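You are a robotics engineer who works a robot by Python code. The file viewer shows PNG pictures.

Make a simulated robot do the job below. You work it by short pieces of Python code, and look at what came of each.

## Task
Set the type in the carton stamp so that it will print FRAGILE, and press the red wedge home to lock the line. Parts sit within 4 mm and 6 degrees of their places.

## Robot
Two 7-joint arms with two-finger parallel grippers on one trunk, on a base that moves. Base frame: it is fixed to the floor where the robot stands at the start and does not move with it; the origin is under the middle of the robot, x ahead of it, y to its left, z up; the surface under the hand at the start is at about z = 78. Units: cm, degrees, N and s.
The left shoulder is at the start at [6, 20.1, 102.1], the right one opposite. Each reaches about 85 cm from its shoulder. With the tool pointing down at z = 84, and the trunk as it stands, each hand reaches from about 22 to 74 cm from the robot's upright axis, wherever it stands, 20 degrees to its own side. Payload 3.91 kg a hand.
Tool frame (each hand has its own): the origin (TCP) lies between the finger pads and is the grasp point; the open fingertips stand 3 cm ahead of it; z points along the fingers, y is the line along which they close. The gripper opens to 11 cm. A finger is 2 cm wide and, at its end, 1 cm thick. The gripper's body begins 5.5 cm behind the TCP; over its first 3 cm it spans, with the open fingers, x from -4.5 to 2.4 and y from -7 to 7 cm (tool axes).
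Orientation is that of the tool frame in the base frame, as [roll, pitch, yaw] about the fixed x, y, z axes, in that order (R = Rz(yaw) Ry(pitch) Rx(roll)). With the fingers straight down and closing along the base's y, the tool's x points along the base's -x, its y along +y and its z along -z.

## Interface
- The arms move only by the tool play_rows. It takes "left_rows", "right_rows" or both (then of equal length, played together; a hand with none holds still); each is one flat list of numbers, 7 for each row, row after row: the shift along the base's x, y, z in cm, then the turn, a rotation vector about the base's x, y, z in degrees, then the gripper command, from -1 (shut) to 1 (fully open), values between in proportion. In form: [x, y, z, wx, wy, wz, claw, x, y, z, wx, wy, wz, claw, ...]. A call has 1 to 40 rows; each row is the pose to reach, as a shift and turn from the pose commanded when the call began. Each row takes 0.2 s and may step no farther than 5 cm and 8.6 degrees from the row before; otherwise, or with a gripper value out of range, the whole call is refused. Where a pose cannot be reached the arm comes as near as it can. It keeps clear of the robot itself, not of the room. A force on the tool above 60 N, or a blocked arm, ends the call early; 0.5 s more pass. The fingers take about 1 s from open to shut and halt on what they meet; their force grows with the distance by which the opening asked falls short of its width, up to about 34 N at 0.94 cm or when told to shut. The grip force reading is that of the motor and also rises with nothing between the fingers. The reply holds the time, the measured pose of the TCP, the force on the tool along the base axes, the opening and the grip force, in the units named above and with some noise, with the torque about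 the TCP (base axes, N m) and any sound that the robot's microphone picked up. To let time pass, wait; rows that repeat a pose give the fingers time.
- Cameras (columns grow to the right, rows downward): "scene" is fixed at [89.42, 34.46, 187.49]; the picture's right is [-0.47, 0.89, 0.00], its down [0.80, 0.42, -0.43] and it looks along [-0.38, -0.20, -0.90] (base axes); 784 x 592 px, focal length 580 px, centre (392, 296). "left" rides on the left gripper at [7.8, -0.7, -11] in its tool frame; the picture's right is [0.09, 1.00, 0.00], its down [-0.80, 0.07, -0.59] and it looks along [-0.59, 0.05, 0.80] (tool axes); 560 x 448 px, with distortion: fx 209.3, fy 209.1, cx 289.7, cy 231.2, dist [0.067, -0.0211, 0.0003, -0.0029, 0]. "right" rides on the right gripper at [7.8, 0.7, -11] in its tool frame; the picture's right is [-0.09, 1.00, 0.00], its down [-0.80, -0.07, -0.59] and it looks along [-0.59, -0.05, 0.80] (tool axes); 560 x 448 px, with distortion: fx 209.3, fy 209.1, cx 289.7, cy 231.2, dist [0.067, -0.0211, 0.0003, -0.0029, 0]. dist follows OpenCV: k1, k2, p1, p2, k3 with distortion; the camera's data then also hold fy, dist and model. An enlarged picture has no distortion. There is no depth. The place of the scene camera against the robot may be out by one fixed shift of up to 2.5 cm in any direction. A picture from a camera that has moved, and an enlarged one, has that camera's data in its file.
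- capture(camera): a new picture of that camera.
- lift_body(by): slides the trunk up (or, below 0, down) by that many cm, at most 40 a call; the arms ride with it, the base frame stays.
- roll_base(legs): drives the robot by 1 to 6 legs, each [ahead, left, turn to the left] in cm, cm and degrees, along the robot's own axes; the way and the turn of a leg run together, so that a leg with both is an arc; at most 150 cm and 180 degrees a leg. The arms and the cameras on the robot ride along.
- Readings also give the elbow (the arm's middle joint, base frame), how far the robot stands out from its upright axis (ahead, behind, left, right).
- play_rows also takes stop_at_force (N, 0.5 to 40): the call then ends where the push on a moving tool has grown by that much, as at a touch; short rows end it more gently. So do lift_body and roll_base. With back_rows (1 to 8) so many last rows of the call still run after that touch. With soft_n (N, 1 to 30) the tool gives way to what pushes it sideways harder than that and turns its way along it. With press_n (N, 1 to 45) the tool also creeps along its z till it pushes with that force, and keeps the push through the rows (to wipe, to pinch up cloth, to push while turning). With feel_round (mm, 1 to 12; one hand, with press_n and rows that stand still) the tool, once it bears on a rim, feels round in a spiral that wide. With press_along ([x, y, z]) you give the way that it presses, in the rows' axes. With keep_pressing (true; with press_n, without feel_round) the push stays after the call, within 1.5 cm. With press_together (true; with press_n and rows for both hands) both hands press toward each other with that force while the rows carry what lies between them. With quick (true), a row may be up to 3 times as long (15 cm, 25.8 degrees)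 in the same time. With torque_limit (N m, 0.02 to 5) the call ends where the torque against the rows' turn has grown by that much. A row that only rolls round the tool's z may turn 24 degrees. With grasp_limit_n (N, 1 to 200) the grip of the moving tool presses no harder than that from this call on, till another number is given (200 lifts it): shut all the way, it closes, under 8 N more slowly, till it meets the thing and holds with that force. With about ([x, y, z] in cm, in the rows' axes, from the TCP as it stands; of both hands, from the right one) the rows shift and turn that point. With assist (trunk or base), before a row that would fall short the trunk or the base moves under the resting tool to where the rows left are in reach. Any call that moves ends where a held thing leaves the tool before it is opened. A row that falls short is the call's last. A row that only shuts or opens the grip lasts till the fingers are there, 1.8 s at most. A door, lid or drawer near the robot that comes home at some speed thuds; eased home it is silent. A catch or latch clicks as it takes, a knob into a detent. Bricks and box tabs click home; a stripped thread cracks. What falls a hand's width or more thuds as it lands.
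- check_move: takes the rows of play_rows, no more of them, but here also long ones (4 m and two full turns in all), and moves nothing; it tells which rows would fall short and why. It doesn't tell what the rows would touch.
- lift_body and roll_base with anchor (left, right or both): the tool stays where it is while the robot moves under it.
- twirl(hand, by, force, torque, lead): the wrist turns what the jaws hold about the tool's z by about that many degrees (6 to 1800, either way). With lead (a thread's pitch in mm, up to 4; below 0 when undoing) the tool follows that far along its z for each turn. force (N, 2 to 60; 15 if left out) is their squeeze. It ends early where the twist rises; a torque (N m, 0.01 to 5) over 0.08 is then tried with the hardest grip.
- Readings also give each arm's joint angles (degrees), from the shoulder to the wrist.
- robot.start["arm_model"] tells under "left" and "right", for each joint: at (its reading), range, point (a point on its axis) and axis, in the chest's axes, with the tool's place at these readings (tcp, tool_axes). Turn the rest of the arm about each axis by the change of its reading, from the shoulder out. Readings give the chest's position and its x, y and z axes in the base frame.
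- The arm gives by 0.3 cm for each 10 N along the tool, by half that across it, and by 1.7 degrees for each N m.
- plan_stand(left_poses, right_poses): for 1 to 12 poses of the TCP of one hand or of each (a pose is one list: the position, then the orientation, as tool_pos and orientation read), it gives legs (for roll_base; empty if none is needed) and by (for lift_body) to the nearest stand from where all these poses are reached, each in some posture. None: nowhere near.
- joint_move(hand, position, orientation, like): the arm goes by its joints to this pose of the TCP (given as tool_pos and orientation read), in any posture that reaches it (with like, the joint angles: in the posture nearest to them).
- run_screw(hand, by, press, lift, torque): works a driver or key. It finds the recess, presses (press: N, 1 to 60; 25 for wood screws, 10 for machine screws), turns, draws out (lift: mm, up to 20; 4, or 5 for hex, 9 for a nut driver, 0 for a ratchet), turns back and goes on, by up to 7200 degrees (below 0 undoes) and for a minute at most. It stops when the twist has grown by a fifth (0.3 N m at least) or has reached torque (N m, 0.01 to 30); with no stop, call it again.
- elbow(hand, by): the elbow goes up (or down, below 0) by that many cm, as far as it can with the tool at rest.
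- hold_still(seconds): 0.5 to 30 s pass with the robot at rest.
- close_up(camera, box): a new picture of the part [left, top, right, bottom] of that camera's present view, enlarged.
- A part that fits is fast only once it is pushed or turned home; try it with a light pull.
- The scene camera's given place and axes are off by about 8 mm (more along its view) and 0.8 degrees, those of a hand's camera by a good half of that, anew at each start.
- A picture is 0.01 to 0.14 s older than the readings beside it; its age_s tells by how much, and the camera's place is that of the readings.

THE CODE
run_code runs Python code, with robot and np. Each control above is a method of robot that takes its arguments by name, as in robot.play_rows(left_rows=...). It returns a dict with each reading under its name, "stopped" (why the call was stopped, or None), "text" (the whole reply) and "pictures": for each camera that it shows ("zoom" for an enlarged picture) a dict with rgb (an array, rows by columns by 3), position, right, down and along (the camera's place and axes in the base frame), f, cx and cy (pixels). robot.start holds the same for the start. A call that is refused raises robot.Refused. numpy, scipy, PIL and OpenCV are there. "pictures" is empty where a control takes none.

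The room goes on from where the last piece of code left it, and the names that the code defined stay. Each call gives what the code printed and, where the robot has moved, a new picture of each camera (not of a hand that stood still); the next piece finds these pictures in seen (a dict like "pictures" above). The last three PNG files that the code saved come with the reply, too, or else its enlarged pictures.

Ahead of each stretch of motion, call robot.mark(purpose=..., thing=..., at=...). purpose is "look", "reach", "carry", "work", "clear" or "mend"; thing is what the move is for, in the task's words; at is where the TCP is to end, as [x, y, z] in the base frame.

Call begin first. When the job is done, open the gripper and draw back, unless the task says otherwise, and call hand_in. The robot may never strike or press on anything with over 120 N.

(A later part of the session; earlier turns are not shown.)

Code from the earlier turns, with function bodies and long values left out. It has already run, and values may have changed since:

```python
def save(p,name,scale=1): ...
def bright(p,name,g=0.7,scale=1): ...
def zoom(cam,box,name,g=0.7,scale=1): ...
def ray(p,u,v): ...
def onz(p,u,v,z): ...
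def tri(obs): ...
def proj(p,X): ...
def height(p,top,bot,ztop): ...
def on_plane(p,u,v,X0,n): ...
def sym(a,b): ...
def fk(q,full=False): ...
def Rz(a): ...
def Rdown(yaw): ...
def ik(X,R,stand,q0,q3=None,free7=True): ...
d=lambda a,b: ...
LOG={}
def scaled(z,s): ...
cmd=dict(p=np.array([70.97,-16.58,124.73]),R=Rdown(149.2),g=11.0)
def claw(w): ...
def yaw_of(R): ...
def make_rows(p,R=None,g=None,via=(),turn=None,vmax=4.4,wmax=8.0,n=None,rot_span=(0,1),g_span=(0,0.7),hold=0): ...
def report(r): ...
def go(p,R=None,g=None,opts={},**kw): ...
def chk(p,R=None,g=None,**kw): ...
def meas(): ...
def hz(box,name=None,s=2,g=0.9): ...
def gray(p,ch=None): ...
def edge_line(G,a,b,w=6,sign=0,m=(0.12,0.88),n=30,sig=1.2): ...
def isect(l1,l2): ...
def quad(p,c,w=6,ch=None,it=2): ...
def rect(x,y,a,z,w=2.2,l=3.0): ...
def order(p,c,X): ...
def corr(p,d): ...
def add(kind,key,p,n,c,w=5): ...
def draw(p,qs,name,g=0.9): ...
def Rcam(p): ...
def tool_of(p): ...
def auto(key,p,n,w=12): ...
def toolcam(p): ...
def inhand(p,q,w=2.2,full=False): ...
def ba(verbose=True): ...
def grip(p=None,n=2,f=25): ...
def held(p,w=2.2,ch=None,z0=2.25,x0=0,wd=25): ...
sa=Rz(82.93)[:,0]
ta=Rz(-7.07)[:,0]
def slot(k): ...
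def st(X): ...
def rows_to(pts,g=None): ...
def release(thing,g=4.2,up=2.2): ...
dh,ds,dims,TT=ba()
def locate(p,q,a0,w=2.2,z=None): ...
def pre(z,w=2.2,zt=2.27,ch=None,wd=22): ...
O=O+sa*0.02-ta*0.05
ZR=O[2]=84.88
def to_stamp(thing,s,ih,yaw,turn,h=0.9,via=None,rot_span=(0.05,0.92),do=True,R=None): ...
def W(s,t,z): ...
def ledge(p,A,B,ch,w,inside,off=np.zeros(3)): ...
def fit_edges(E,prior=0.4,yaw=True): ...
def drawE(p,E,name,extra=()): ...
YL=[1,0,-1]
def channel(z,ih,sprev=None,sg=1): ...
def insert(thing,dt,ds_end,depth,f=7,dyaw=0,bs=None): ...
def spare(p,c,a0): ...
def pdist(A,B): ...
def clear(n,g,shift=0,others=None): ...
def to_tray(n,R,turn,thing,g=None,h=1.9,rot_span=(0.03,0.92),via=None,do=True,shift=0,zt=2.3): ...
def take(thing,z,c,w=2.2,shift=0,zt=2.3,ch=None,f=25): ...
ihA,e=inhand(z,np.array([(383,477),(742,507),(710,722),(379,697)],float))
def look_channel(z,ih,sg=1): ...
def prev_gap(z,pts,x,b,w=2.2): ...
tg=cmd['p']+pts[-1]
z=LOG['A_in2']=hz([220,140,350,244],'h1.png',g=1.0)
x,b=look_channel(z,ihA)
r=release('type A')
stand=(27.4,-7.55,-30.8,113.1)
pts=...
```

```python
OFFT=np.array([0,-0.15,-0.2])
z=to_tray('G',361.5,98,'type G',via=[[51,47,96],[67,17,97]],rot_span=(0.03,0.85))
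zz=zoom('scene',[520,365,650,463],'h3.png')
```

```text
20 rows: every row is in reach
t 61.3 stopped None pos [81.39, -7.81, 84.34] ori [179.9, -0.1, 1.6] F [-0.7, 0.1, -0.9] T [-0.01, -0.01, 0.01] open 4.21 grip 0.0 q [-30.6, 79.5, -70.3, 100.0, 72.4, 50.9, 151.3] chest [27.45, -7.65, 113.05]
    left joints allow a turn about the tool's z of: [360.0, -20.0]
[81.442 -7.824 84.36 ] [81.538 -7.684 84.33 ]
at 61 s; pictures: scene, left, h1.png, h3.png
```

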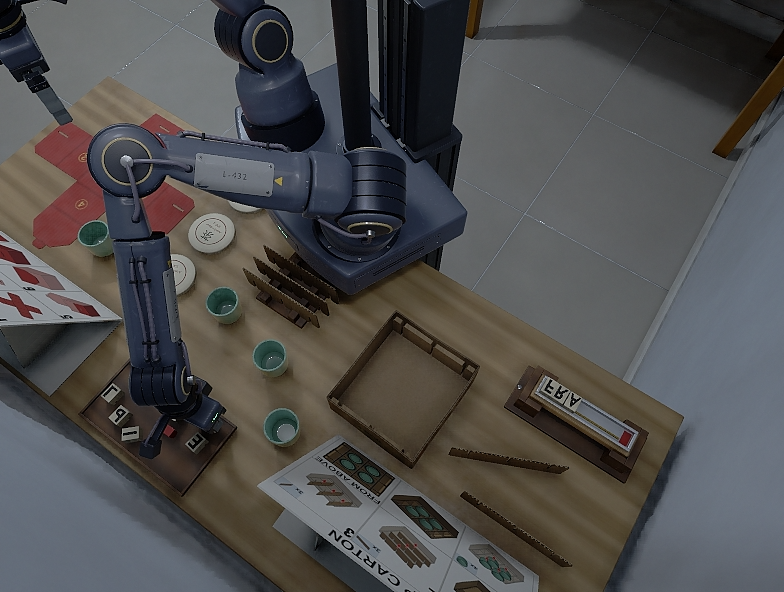

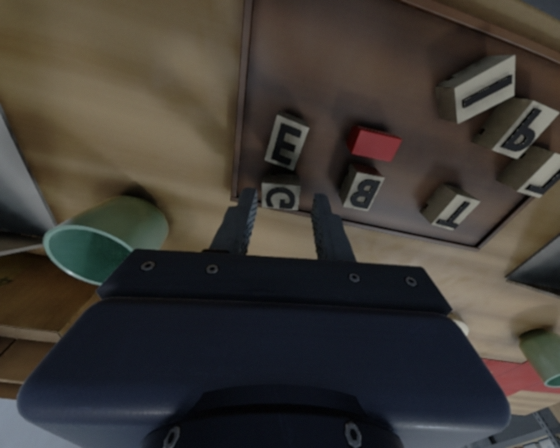

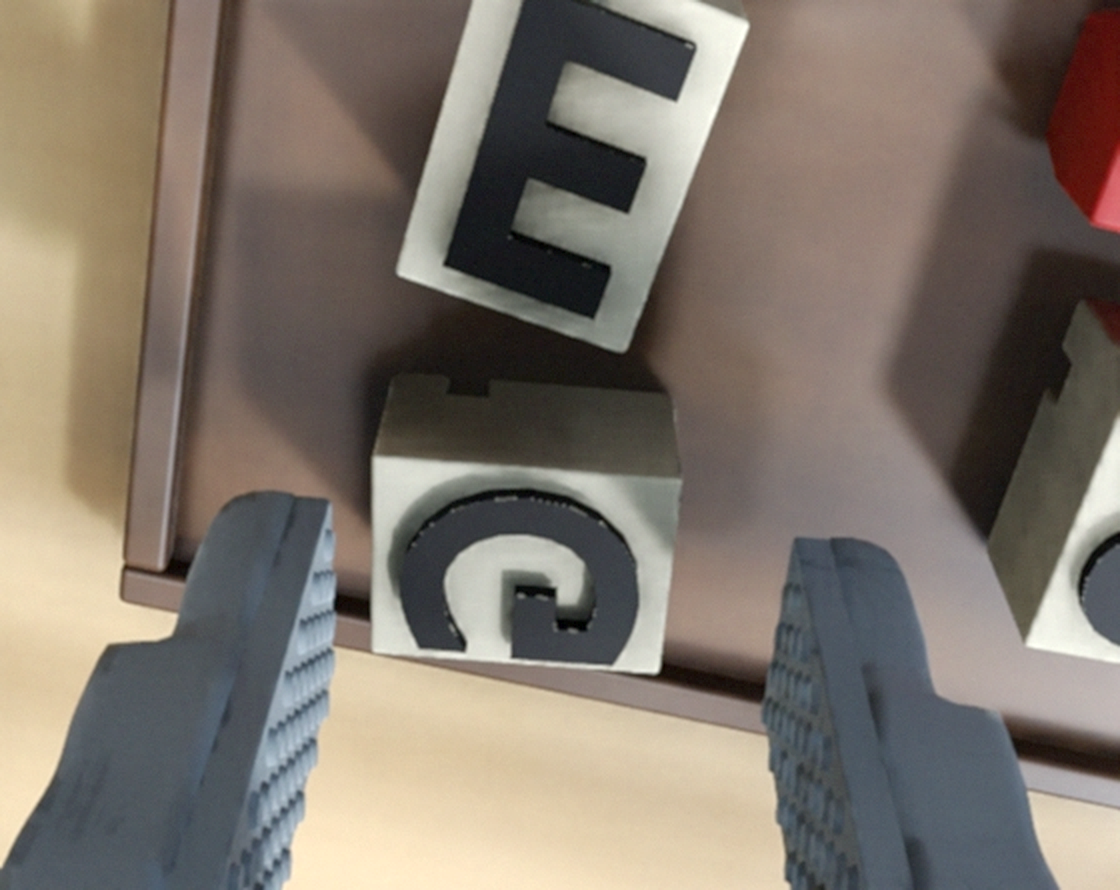

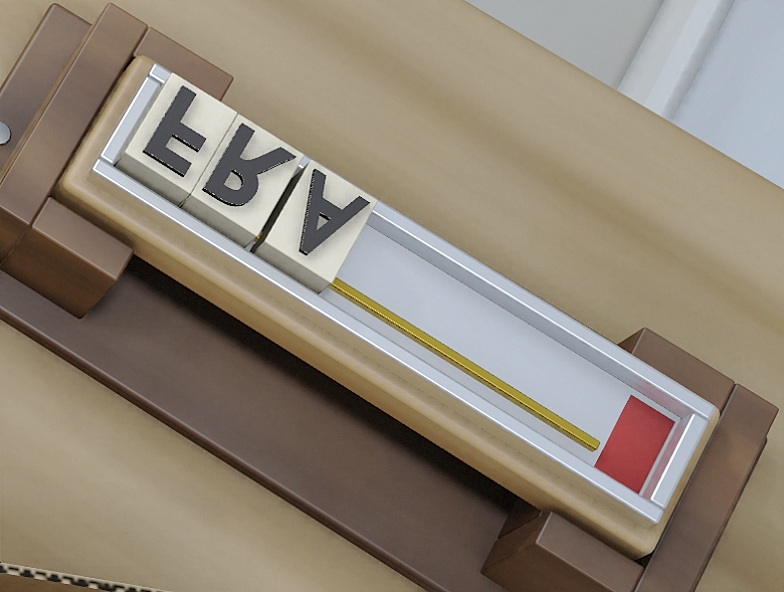

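```python
z=take('type G',z,[(373,455),(681,478),(658,675),(372,653)],shift=-0.05)
```

```text
in hand [-0.147 -0.349  4.113 -0.177] 0.56
t 63.9 stopped None pos [81.2, -7.12, 82.78] ori [-179.9, 0.1, 1.6] F [0.7, -0.1, 0.8] T [-0.02, 0.01, 0.0] open 2.91 grip 20.4 q [-29.1, 81.3, -69.1, 99.9, 74.9, 49.8, 149.3] chest [27.39, -7.65, 113.13]
    left joints allow a turn about the tool's z of: [360.0, -20.0]
[81.233 -7.235 82.733] [81.331 -7.34  82.517]
at 64 s; pictures: scene, left, h1.png
```

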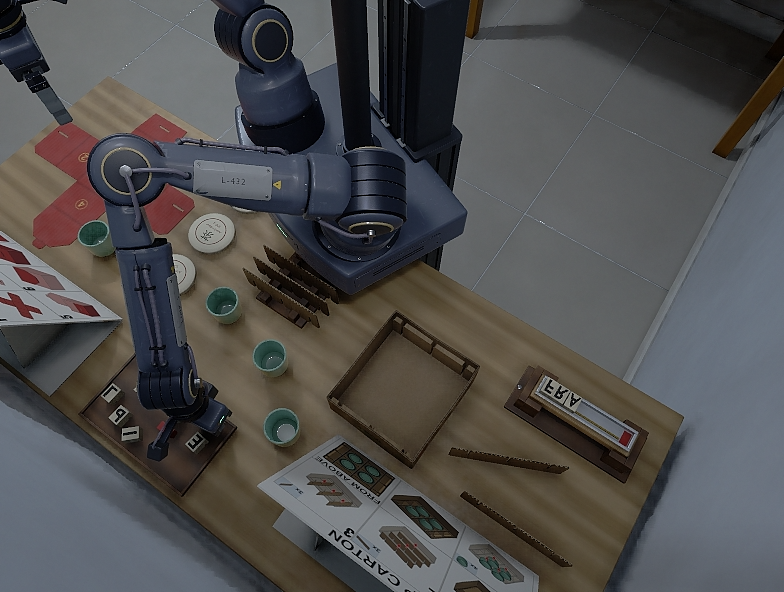

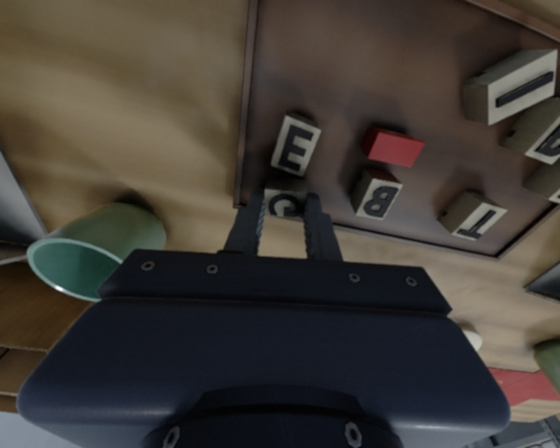

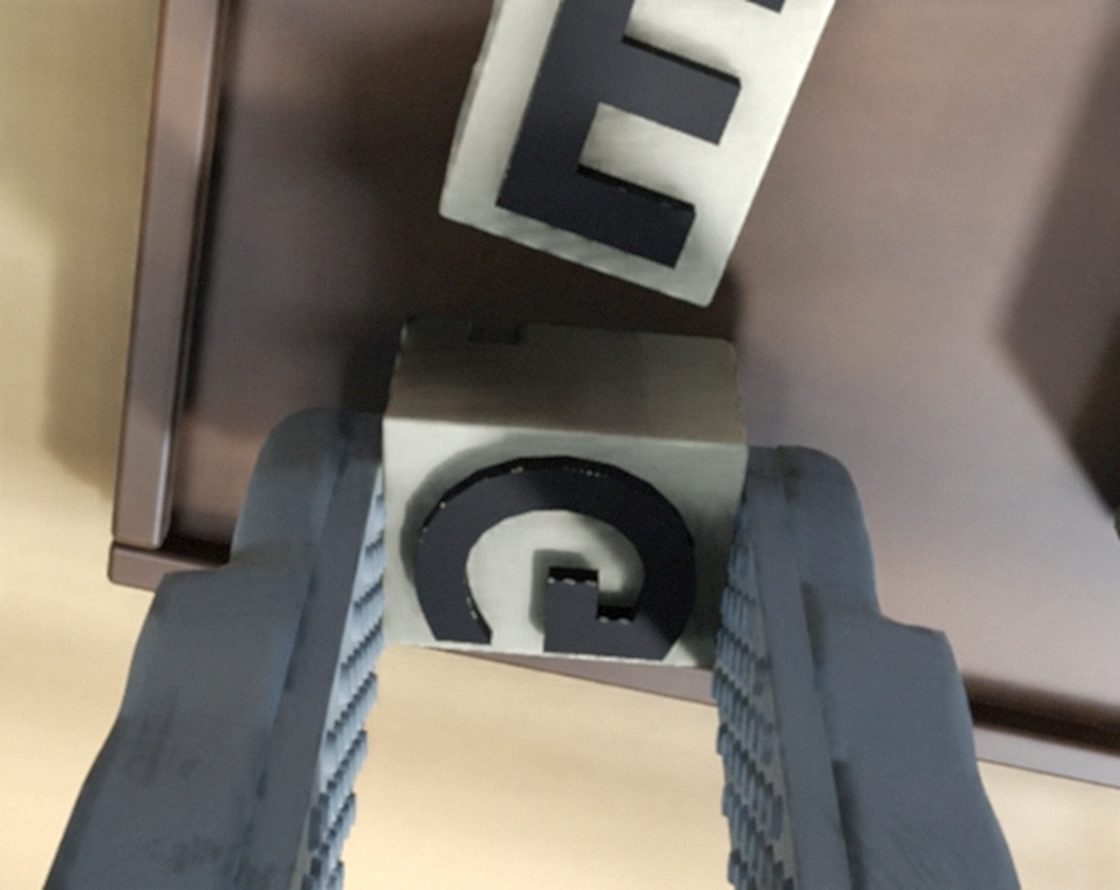

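```python
ihG,e=inhand(z,np.array([(385,417),(747,444),(715,668),(383,644)],float));print(ihG,e)
OFFS=np.array([0.08,-0.2,-0.25])
def to_stamp(thing,s,ih,yaw,turn,h=0.55,via=None,rot_span=(0.05,0.92),do=True,R=None,slant=0.25,H=2.17,box=[220,140,350,244]):
    R=Rdown(yaw) if R is None else R;tg=O+sa*s+[0,0,h+H]-R@np.array(ih[:3])+OFFS;p0=cmd['p']
    u=sa*slant+[0,0,1];t1=tg+u*1.1
    kw=dict(via=(via or [[p0[0]-0.3,p0[1]+0.2,93],[69,14,97]])+[t1+[0.8,-1.5,6.5],t1+[0,0.2,2.5]],turn=turn,rot_span=rot_span,wmax=8.4)
    rows,_=make_rows(t1,R,**kw);lastrow=rows[-7:]
    for d in (0.62,0.3,0.1,0.0): rows+=[float(v) for v in tg+u*d-p0]+lastrow[3:]
    c=robot.check_move(left_rows=rows);print(len(rows)//7,c['text'])
    if 'every row is in reach' in c['text'] and do:
        robot.mark(purpose='carry',thing=thing,at=[float(v) for v in tg])
        r=robot.play_rows(left_rows=rows);cmd.update(p=tg,R=R);report(r)
        z=LOG[thing+'_pi']=hz(box,'h1.png',g=1.0);print(tool_of(z)[0],cmd['p']);return z
z=to_stamp('type G',6.85+1.1+0.5,ihG,-97.2,-98,via=[[81,-7,93],[67,17,97]],rot_span=(0.1,0.92))
x,b=look_channel(z,ihG)
```

```text
[ 0.102  0.017  2.552 -0.243] 1.38
25 every row is in reach
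t 69.9 stopped None pos [49.83, 52.75, 90.11] ori [179.8, -0.2, -97.0] F [-0.3, -0.2, -0.5] T [0.04, -0.02, -0.02] open 2.91 grip 19.8 q [82.9, 40.4, -46.4, 88.3, 49.2, 52.1, -31.6] chest [27.37, -7.41, 113.11]
    left joints allow a turn about the tool's z of: [180.0, -210.0]
[49.896 52.721 90.033] [49.909 52.597 89.902]
channel [-0.001  0.111 -0.006 -0.318] [-0.   0.1  0.  -0.1  1.2  1.2 -1.2 -1.2] held bottom [8.371 0.065 0.431] dt 0.04629497407430033 height 0.4374413806167626
at 70 s; pictures: scene, left, h1.png
```

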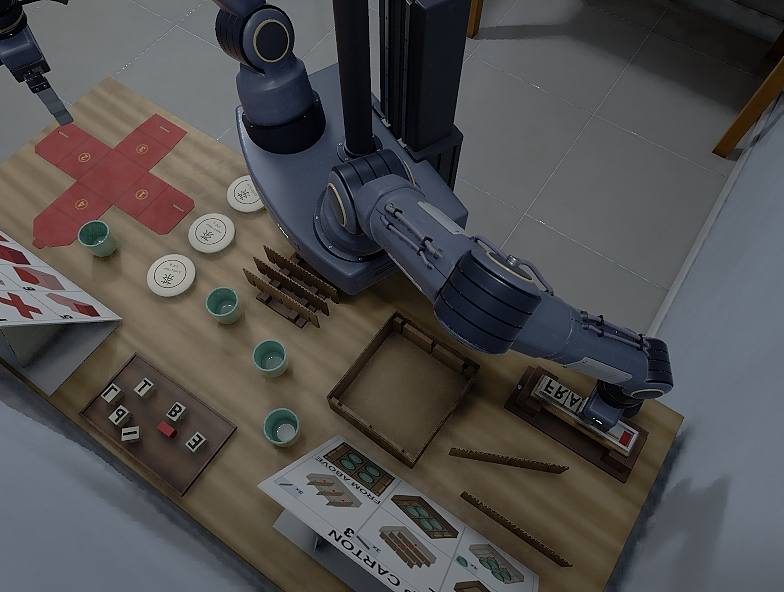

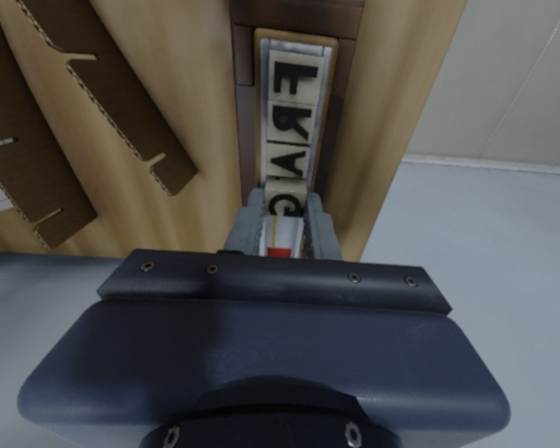

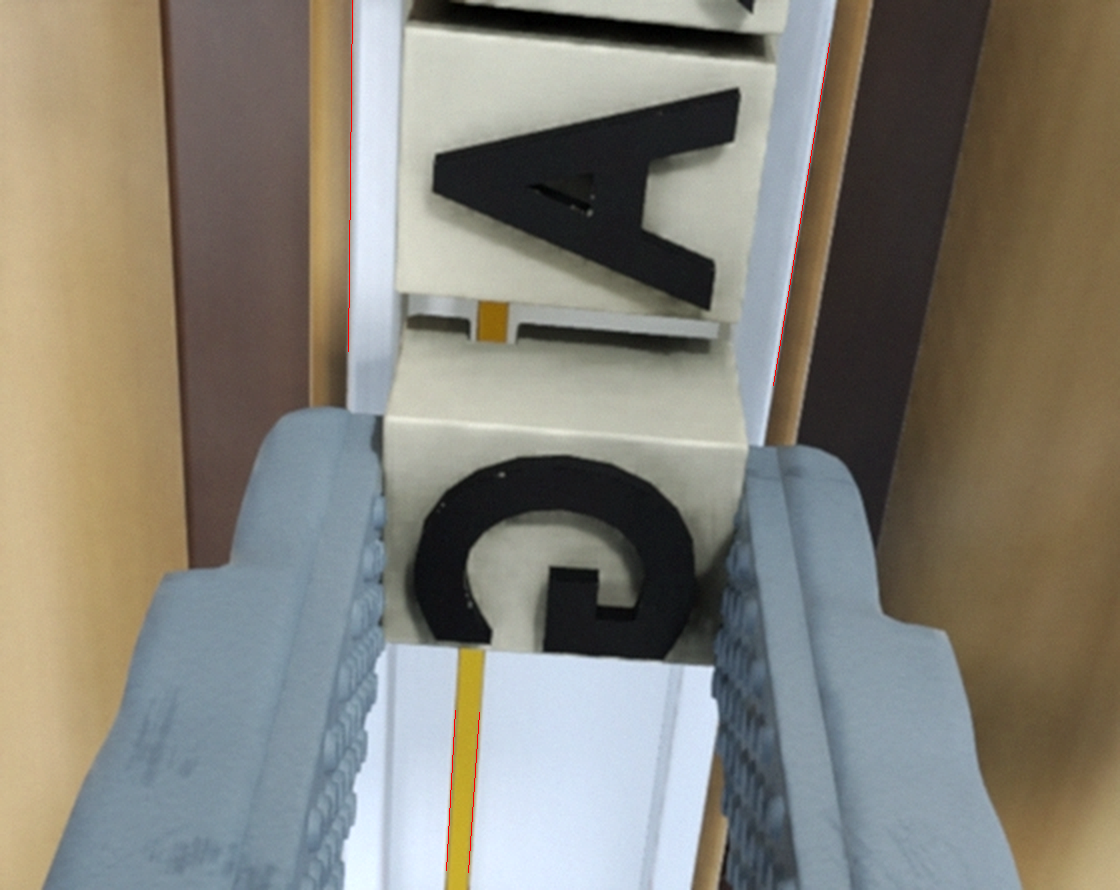

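```python
g=prev_gap(z,[(395,292),(738,322)],x,b)
z=insert('type G',0.05,-(g+0.12),b[2]-x[2]+0.97,dyaw=-0.1,bs=[0.03,0.1,0.22,0.36,0.52,0.72,0.92,1.0])
x,b=look_channel(z,ihG)
```

```text
prev far edge [array([6.773, 1.628, 1.194]), array([ 6.783, -1.37 ,  1.194])] gap 0.4930000000000003
t 71.7 stopped None pos [49.75, 52.25, 88.8] ori [179.8, -0.3, -97.4] F [-0.6, -0.2, -0.4] T [-0.01, -0.01, -0.03] open 2.91 grip 20.2 q [83.1, 41.3, -45.1, 89.7, 50.3, 50.0, -33.1] chest [27.37, -7.41, 113.11]
    left joints allow a turn about the tool's z of: [180.0, -210.0]
[49.864 52.055 88.722] [49.884 51.983 88.495]
channel [-0.001  0.104  0.044 -0.323] [ 0.5 -0.6 -0.1 -0.   1.2  1.7 -0.9 -0.9] held bottom [ 7.699  0.113 -0.88 ] dt -0.008622655666463211 height -0.923756707870853
at 72 s; pictures: scene, left, h1.png
```

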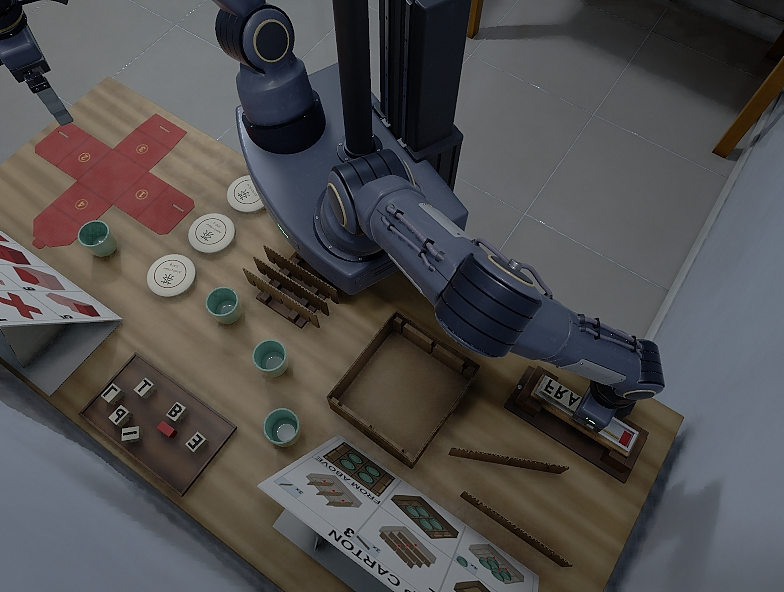

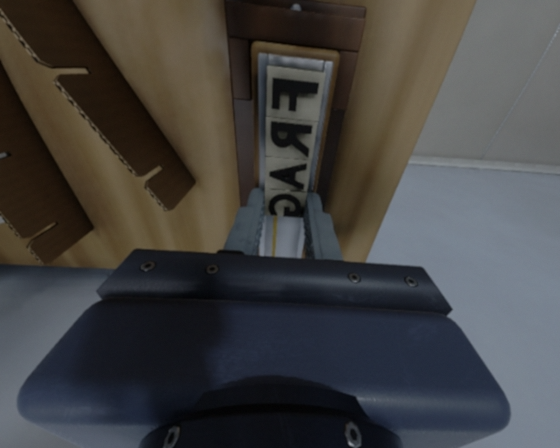

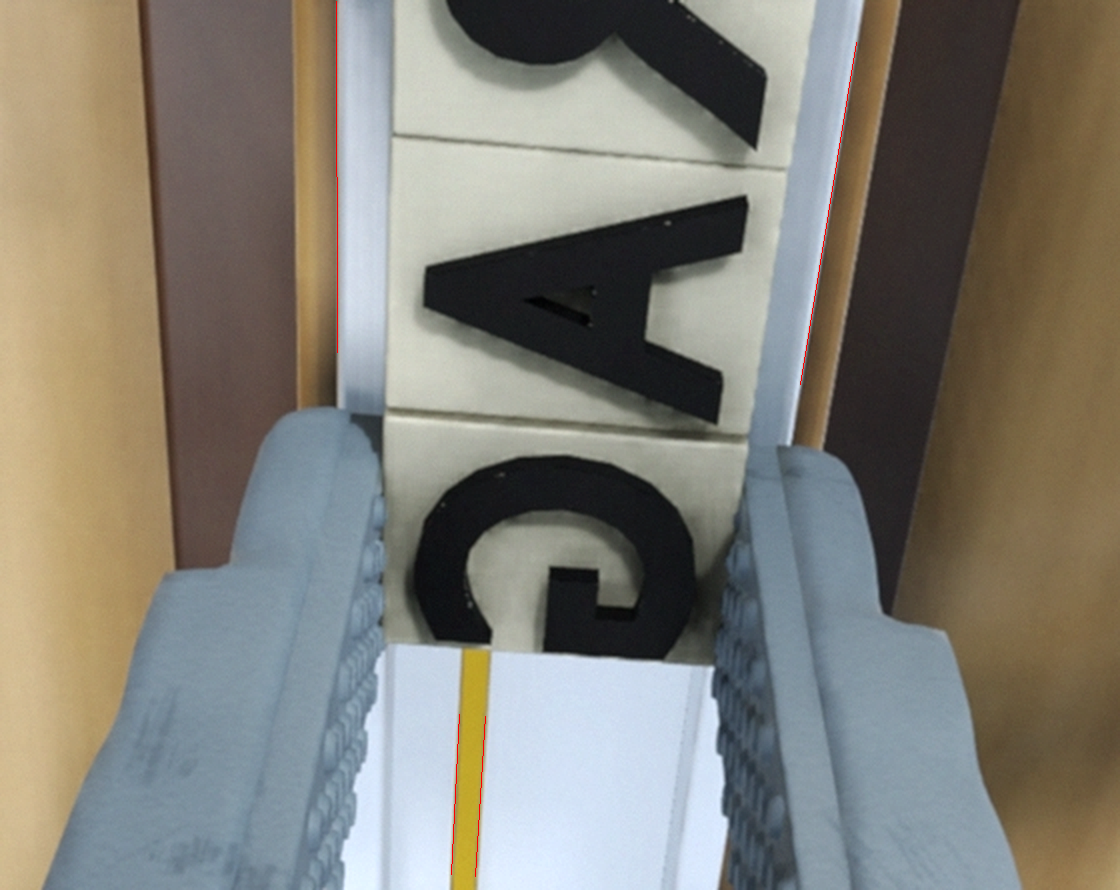

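```python
r=release('type G')
OFFT=np.array([0,-0.05,-0.15])
z=to_tray('I',216.4,-46,'type I',via=[[51.5,49,96],[69,14,97]],rot_span=(0.03,0.8))
zz=zoom('scene',[520,365,650,463],'h3.png')
```

```text
t 73.5 stopped None pos [49.9, 52.17, 90.94] ori [-179.8, 0.0, -97.5] F [-0.3, -0.2, 0.1] T [-0.02, 0.03, -0.01] open 4.18 grip 0.1 q [82.2, 38.4, -46.5, 90.2, 48.5, 51.6, -32.2] chest [27.37, -7.42, 113.11]
    left joints allow a turn about the tool's z of: [180.0, -210.0]
23 rows: every row is in reach
t 79.2 stopped None pos [89.67, -18.96, 84.75] ori [180.0, -0.2, -143.5] F [0.4, -1.0, 0.3] T [0.01, 0.0, -0.01] open 4.18 grip 0.1 q [-15.0, 70.9, -38.9, 68.3, 22.5, 48.1, 52.0] chest [27.54, -7.78, 113.1]
    left joints allow a turn about the tool's z of: [260.0, -140.0]
[ 89.797 -18.914  84.784] [ 89.716 -18.978  84.38 ]
at 79 s; pictures: scene, left, h1.png, h3.png
```

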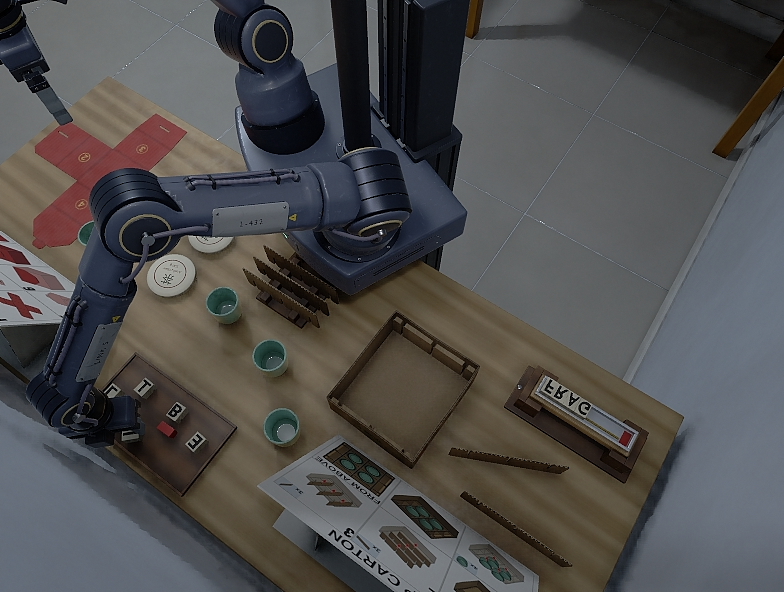

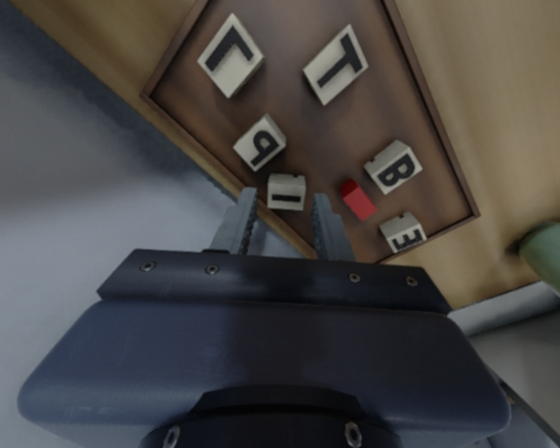

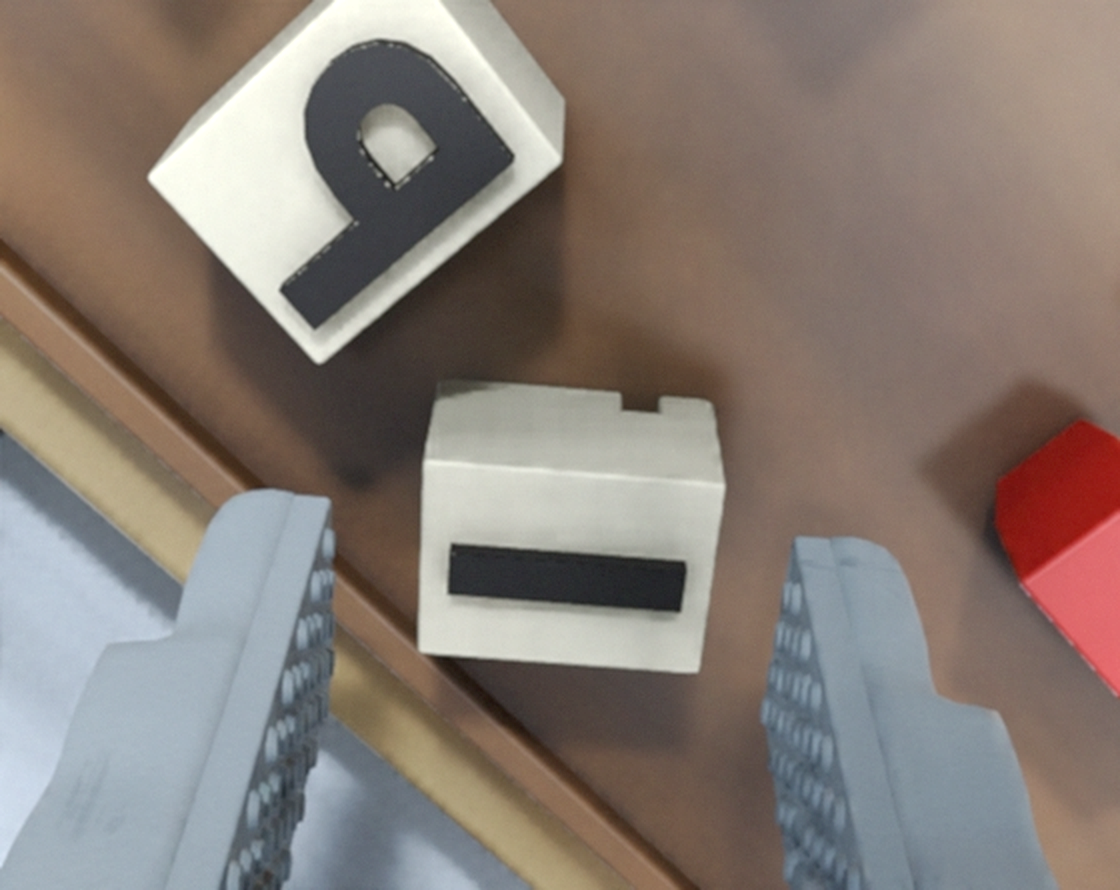

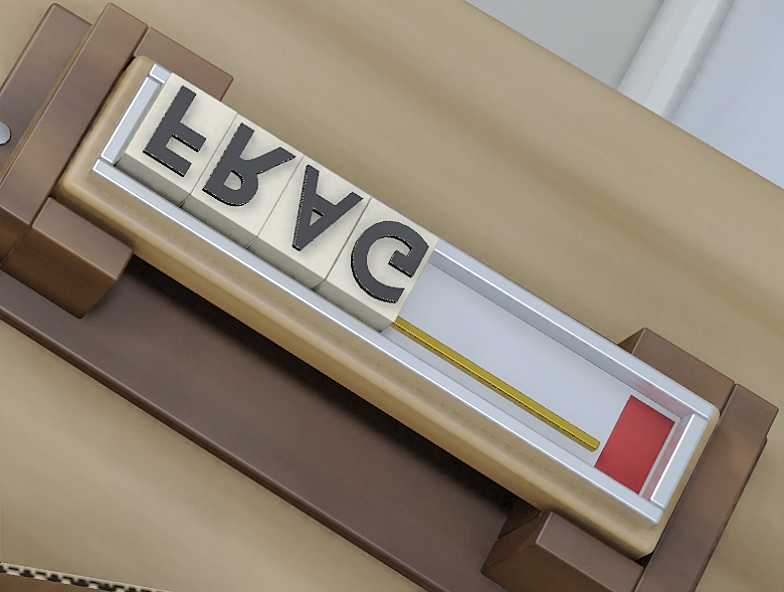

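```python
z=take('type I',z,[(424,459),(724,484),(698,672),(419,652)],shift=0.05)
cz=corr(zz,ds)
o=(onz(cz,168,80,84.7)+onz(cz,118,168,84.7))/2
print([((onz(cz,u,v,85.9)-o)@sa).round(2) for u,v in [(173,73),(238,115),(304,155),(369,196),(438,238)]],(onz(cz,697,417,84.7)-o)@sa)
```

```text
in hand [-0.282  0.108  4.414 -0.038] 0.35
t 81.7 stopped None pos [89.78, -18.6, 82.47] ori [179.9, -0.2, -143.5] F [-0.5, -1.0, 2.7] T [-0.01, 0.02, 0.01] open 2.9 grip 20.2 q [-13.2, 73.4, -38.1, 67.0, 22.8, 46.5, 51.6] chest [27.52, -7.78, 113.1]
    left joints allow a turn about the tool's z of: [260.0, -140.0]
[ 89.865 -18.579  82.525] [ 89.838 -18.753  82.266]
[np.float64(-0.06), np.float64(2.14), np.float64(4.32), np.float64(6.47), np.float64(8.7)] 17.425233788459657
at 82 s; pictures: scene, left, h1.png
```

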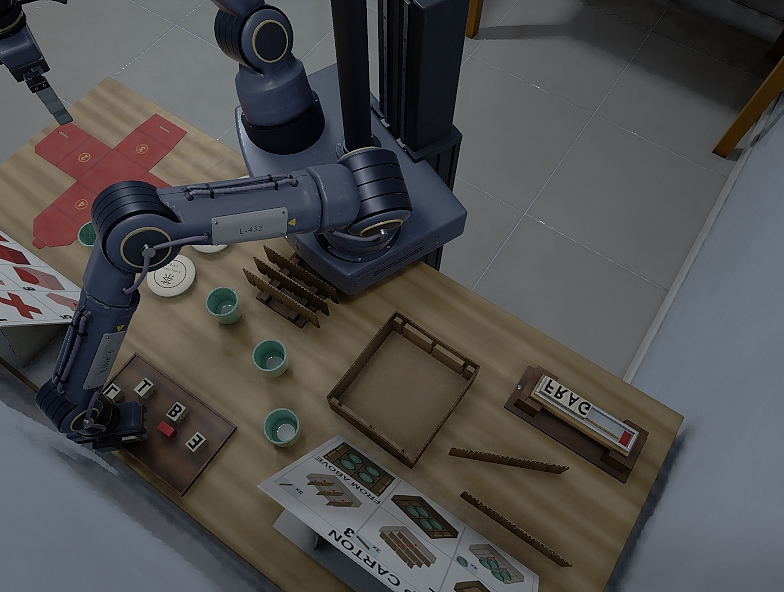

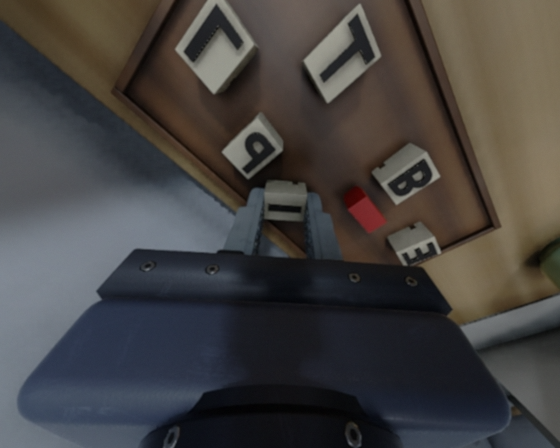

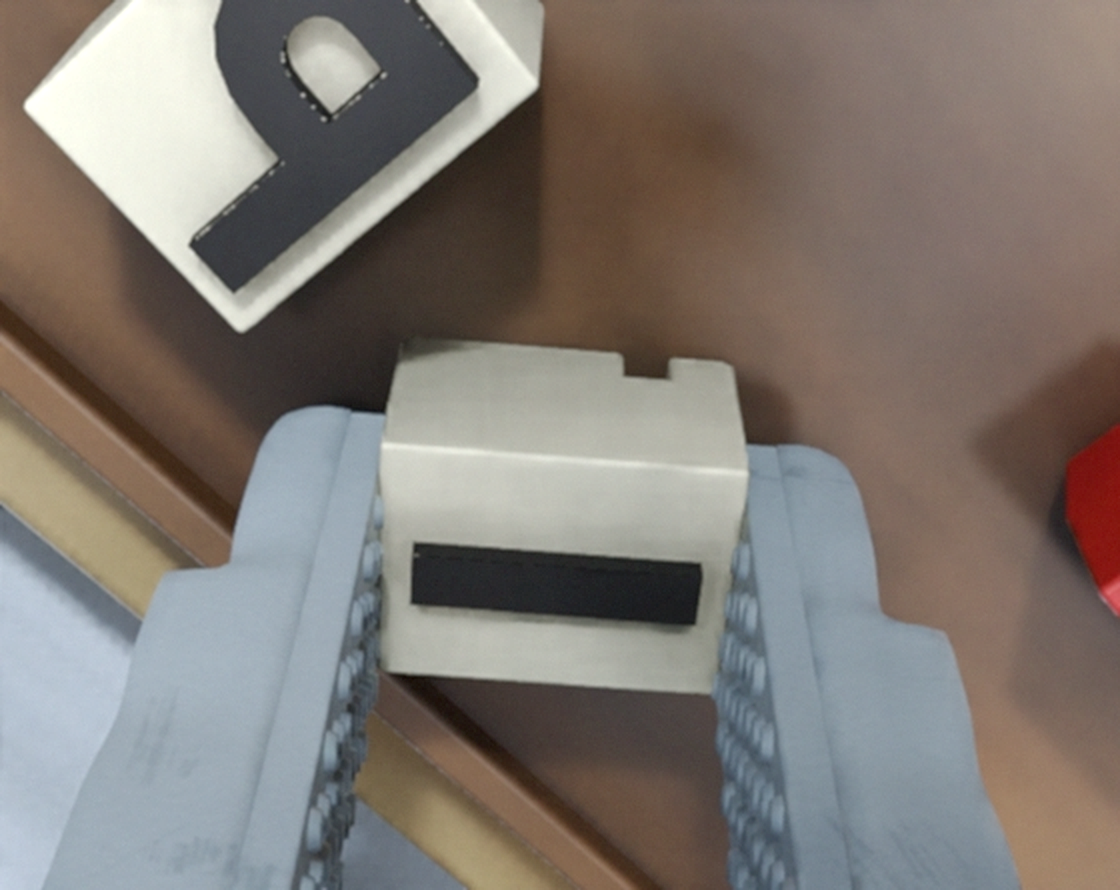

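```python
ihI,e=inhand(z,np.array([(382,444),(748,472),(713,694),(380,669)],float));print(ihI,e)
OFFS=np.array([0.08,-0.15,-0.22])
z=to_stamp('type I',8.82+1.1+0.55,ihI,82.7,226,via=[[89.4,-18.4,93],[68,14,97.5]],rot_span=(0.08,0.95))
def channel(z,ih,sprev=None,sg=1):
    P,R=tool_of(z);b=st(P+R@np.array(ih[:3])-[0,0,2.17]);c=corr(z,dh)
    sv=lambda v,zz=0:st(onz(c,560,v,ZR+zz))[0]
    E=[ledge(z,W(min(17.5,sv(20)),t,-0.03),W(sv(370),t,-0.03),[-1,0,1.5],45,W(sv(200),0,0)) for t in (2.05,-2.05)]
    x,_=fit_edges(E);off=ta*x[1]+[0,0,x[2]]
    a,bb=(sv(720,-.7),min(15.3,sv(880,-.7))) if sg>0 else (sv(320,-.7),min(15.3,sv(20,-.7)))
    if a<14.3: E+=[ledge(z,W(a,t,-.72),W(bb,t,-.72),YL,12,W(a,0.71,-.72),off) for t in (0.56,0.86)]
    return E,b
if z: x,b=look_channel(z,ihI,-1)
```

```text
[-0.035  0.016  2.336  0.02 ] 1.2
37 left hand would fall short: row 25, 26, 27, 28, 29, 30 (row 25: joint 1, 7 at its end (1 is at the shoulder); short by 0.4 cm and 29.0 degrees; another posture of the arm reaches the last pose; with assist the robot looks for a place from which the rows are in reach)
at 82 s; pictures: scene
```

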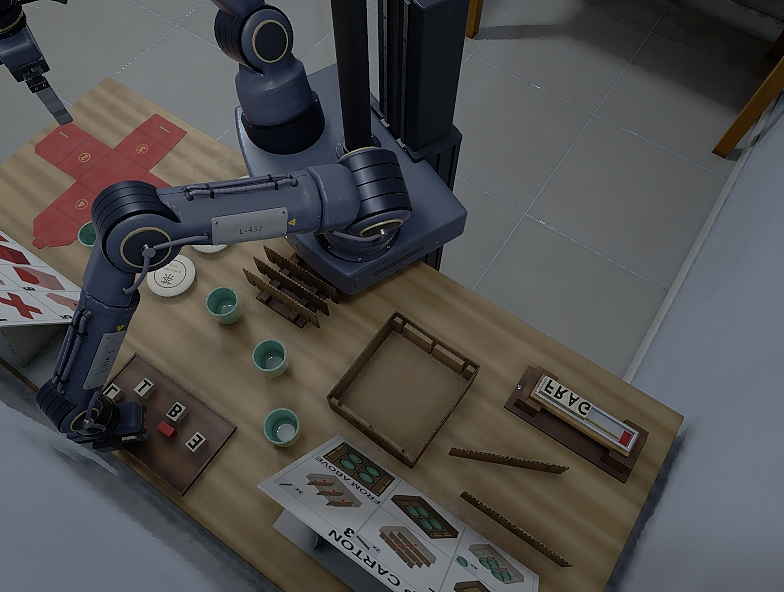

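```python
_mr=make_rows
def make_rows(*a,**k):
    rows,s=_mr(*a,**k);A=np.array(rows).reshape(-1,7);prev=np.zeros(3)
    for r_ in A:
        v=r_[3:6];n=np.linalg.norm(v)
        if n>1e-6:
            alt=v/n*(n-360)
            if np.linalg.norm(alt-prev)<np.linalg.norm(v-prev): r_[3:6]=alt
        prev=r_[3:6].copy()
    return [float(v) for v in A.ravel()],s
z=to_stamp('type I',8.82+1.1+0.55,ihI,82.7,226,via=[[89.4,-18.4,93],[68,14,97.5]],rot_span=(0.08,0.95))
if z: x,b=look_channel(z,ihI,-1)
```

```text
37 every row is in reach
t 90.0 stopped None pos [49.97, 54.73, 89.91] ori [-179.9, -0.2, 82.6] F [-0.1, 0.2, -0.4] T [-0.04, 0.05, 0.0] open 2.9 grip 20.0 q [75.6, 52.7, -66.8, 83.5, 67.2, 65.3, 141.4] chest [27.2, -7.37, 113.01]
    left joints allow a turn about the tool's z of: [360.0, -30.0]
[50.044 54.704 89.747] [50.117 54.59  89.716]
channel [-0.     0.063 -0.066 -0.306] [ 0.   0.1  0.1  0.   0.9  0.2 -0.7  0. ] held bottom [10.444  0.008  0.361] dt 0.05493698756281346 height 0.4267709219143694
at 90 s; pictures: scene, left, h1.png
```

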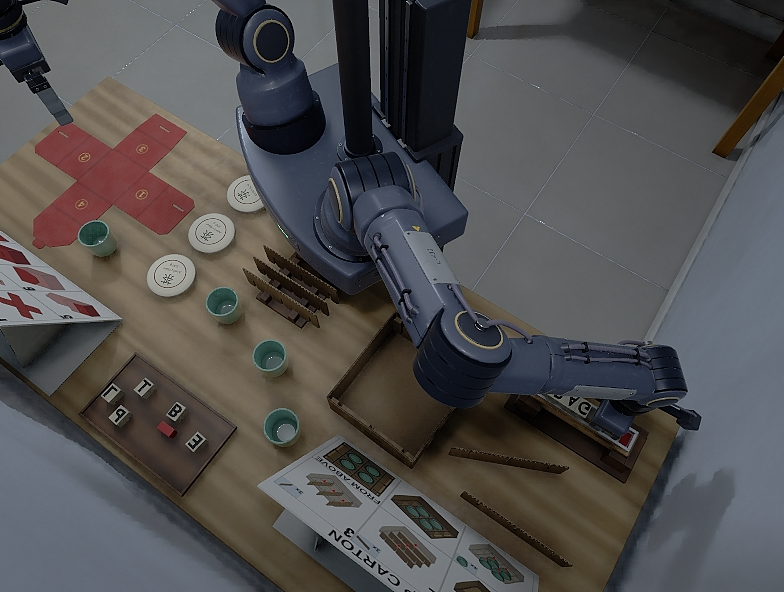

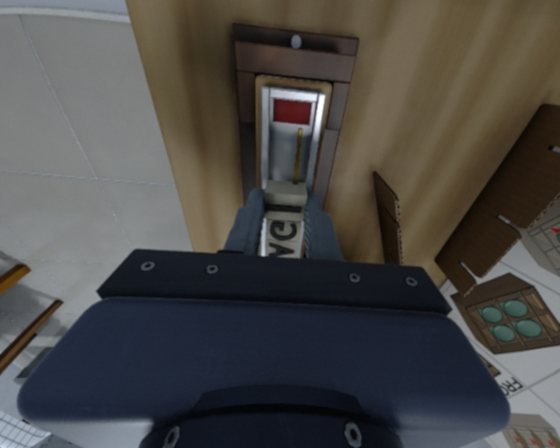

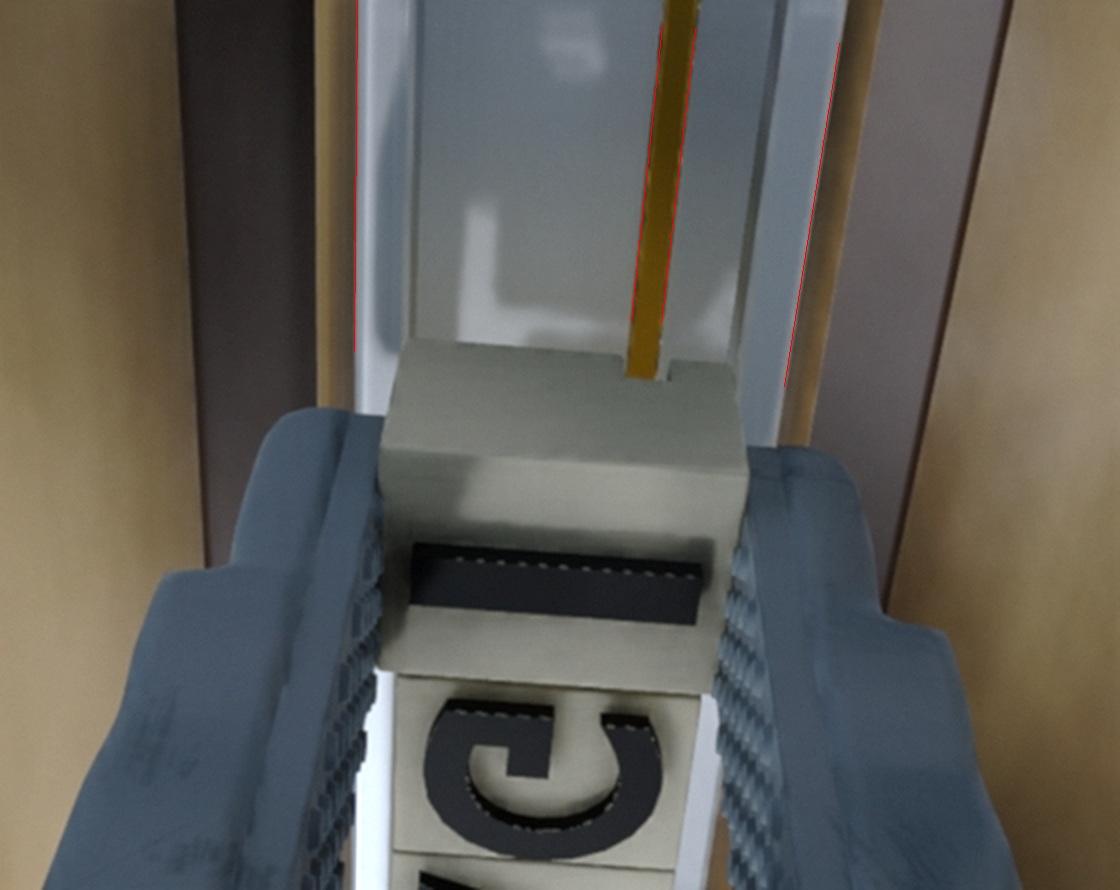

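```python
zE=LOG['end']=hz([240,65,350,153],'h2.png',g=0.9)
c=corr(z,dh);e=[st(onz(c,*p,ZR+1.2+x[2])) for p in [(391,851),(676,870)]];sG=np.mean([v[0] for v in e])+2.2;g=b[0]-1.1-sG;print(e,sG,g)
LOG['end_info']=(x.copy(),sG)
z=insert('type I',0.05,-(g-0.1),b[2]-x[2]+1.0,dyaw=0,bs=[0.03,0.14,0.3,0.46,0.62,0.8,0.93,1.0])
x,b=look_channel(z,ihI,-1)
```

```text
[array([ 6.152, -1.47 ,  1.134]), array([6.143, 1.555, 1.134])] 8.3475 0.996500000000001
t 91.9 stopped None pos [49.84, 53.92, 88.45] ori [-179.8, -0.3, 82.6] F [-0.5, 0.3, 2.1] T [0.02, 0.02, 0.05] open 2.9 grip 20.9 q [75.2, 53.4, -65.7, 85.5, 68.5, 63.1, 140.0] chest [27.2, -7.37, 113.01]
    left joints allow a turn about the tool's z of: [360.0, -30.0]
[49.953 53.944 88.364] [50.056 53.694 88.289]
channel [-0.001  0.056 -0.058 -0.581] [ 0.1 -0.   0.1  0.   0.2  0.9 -0.4 -0.3] held bottom [ 9.683  0.008 -1.022] dt 0.04788523909994149 height -0.9644490937016544
at 92 s; pictures: scene, left, h2.png, h1.png
```

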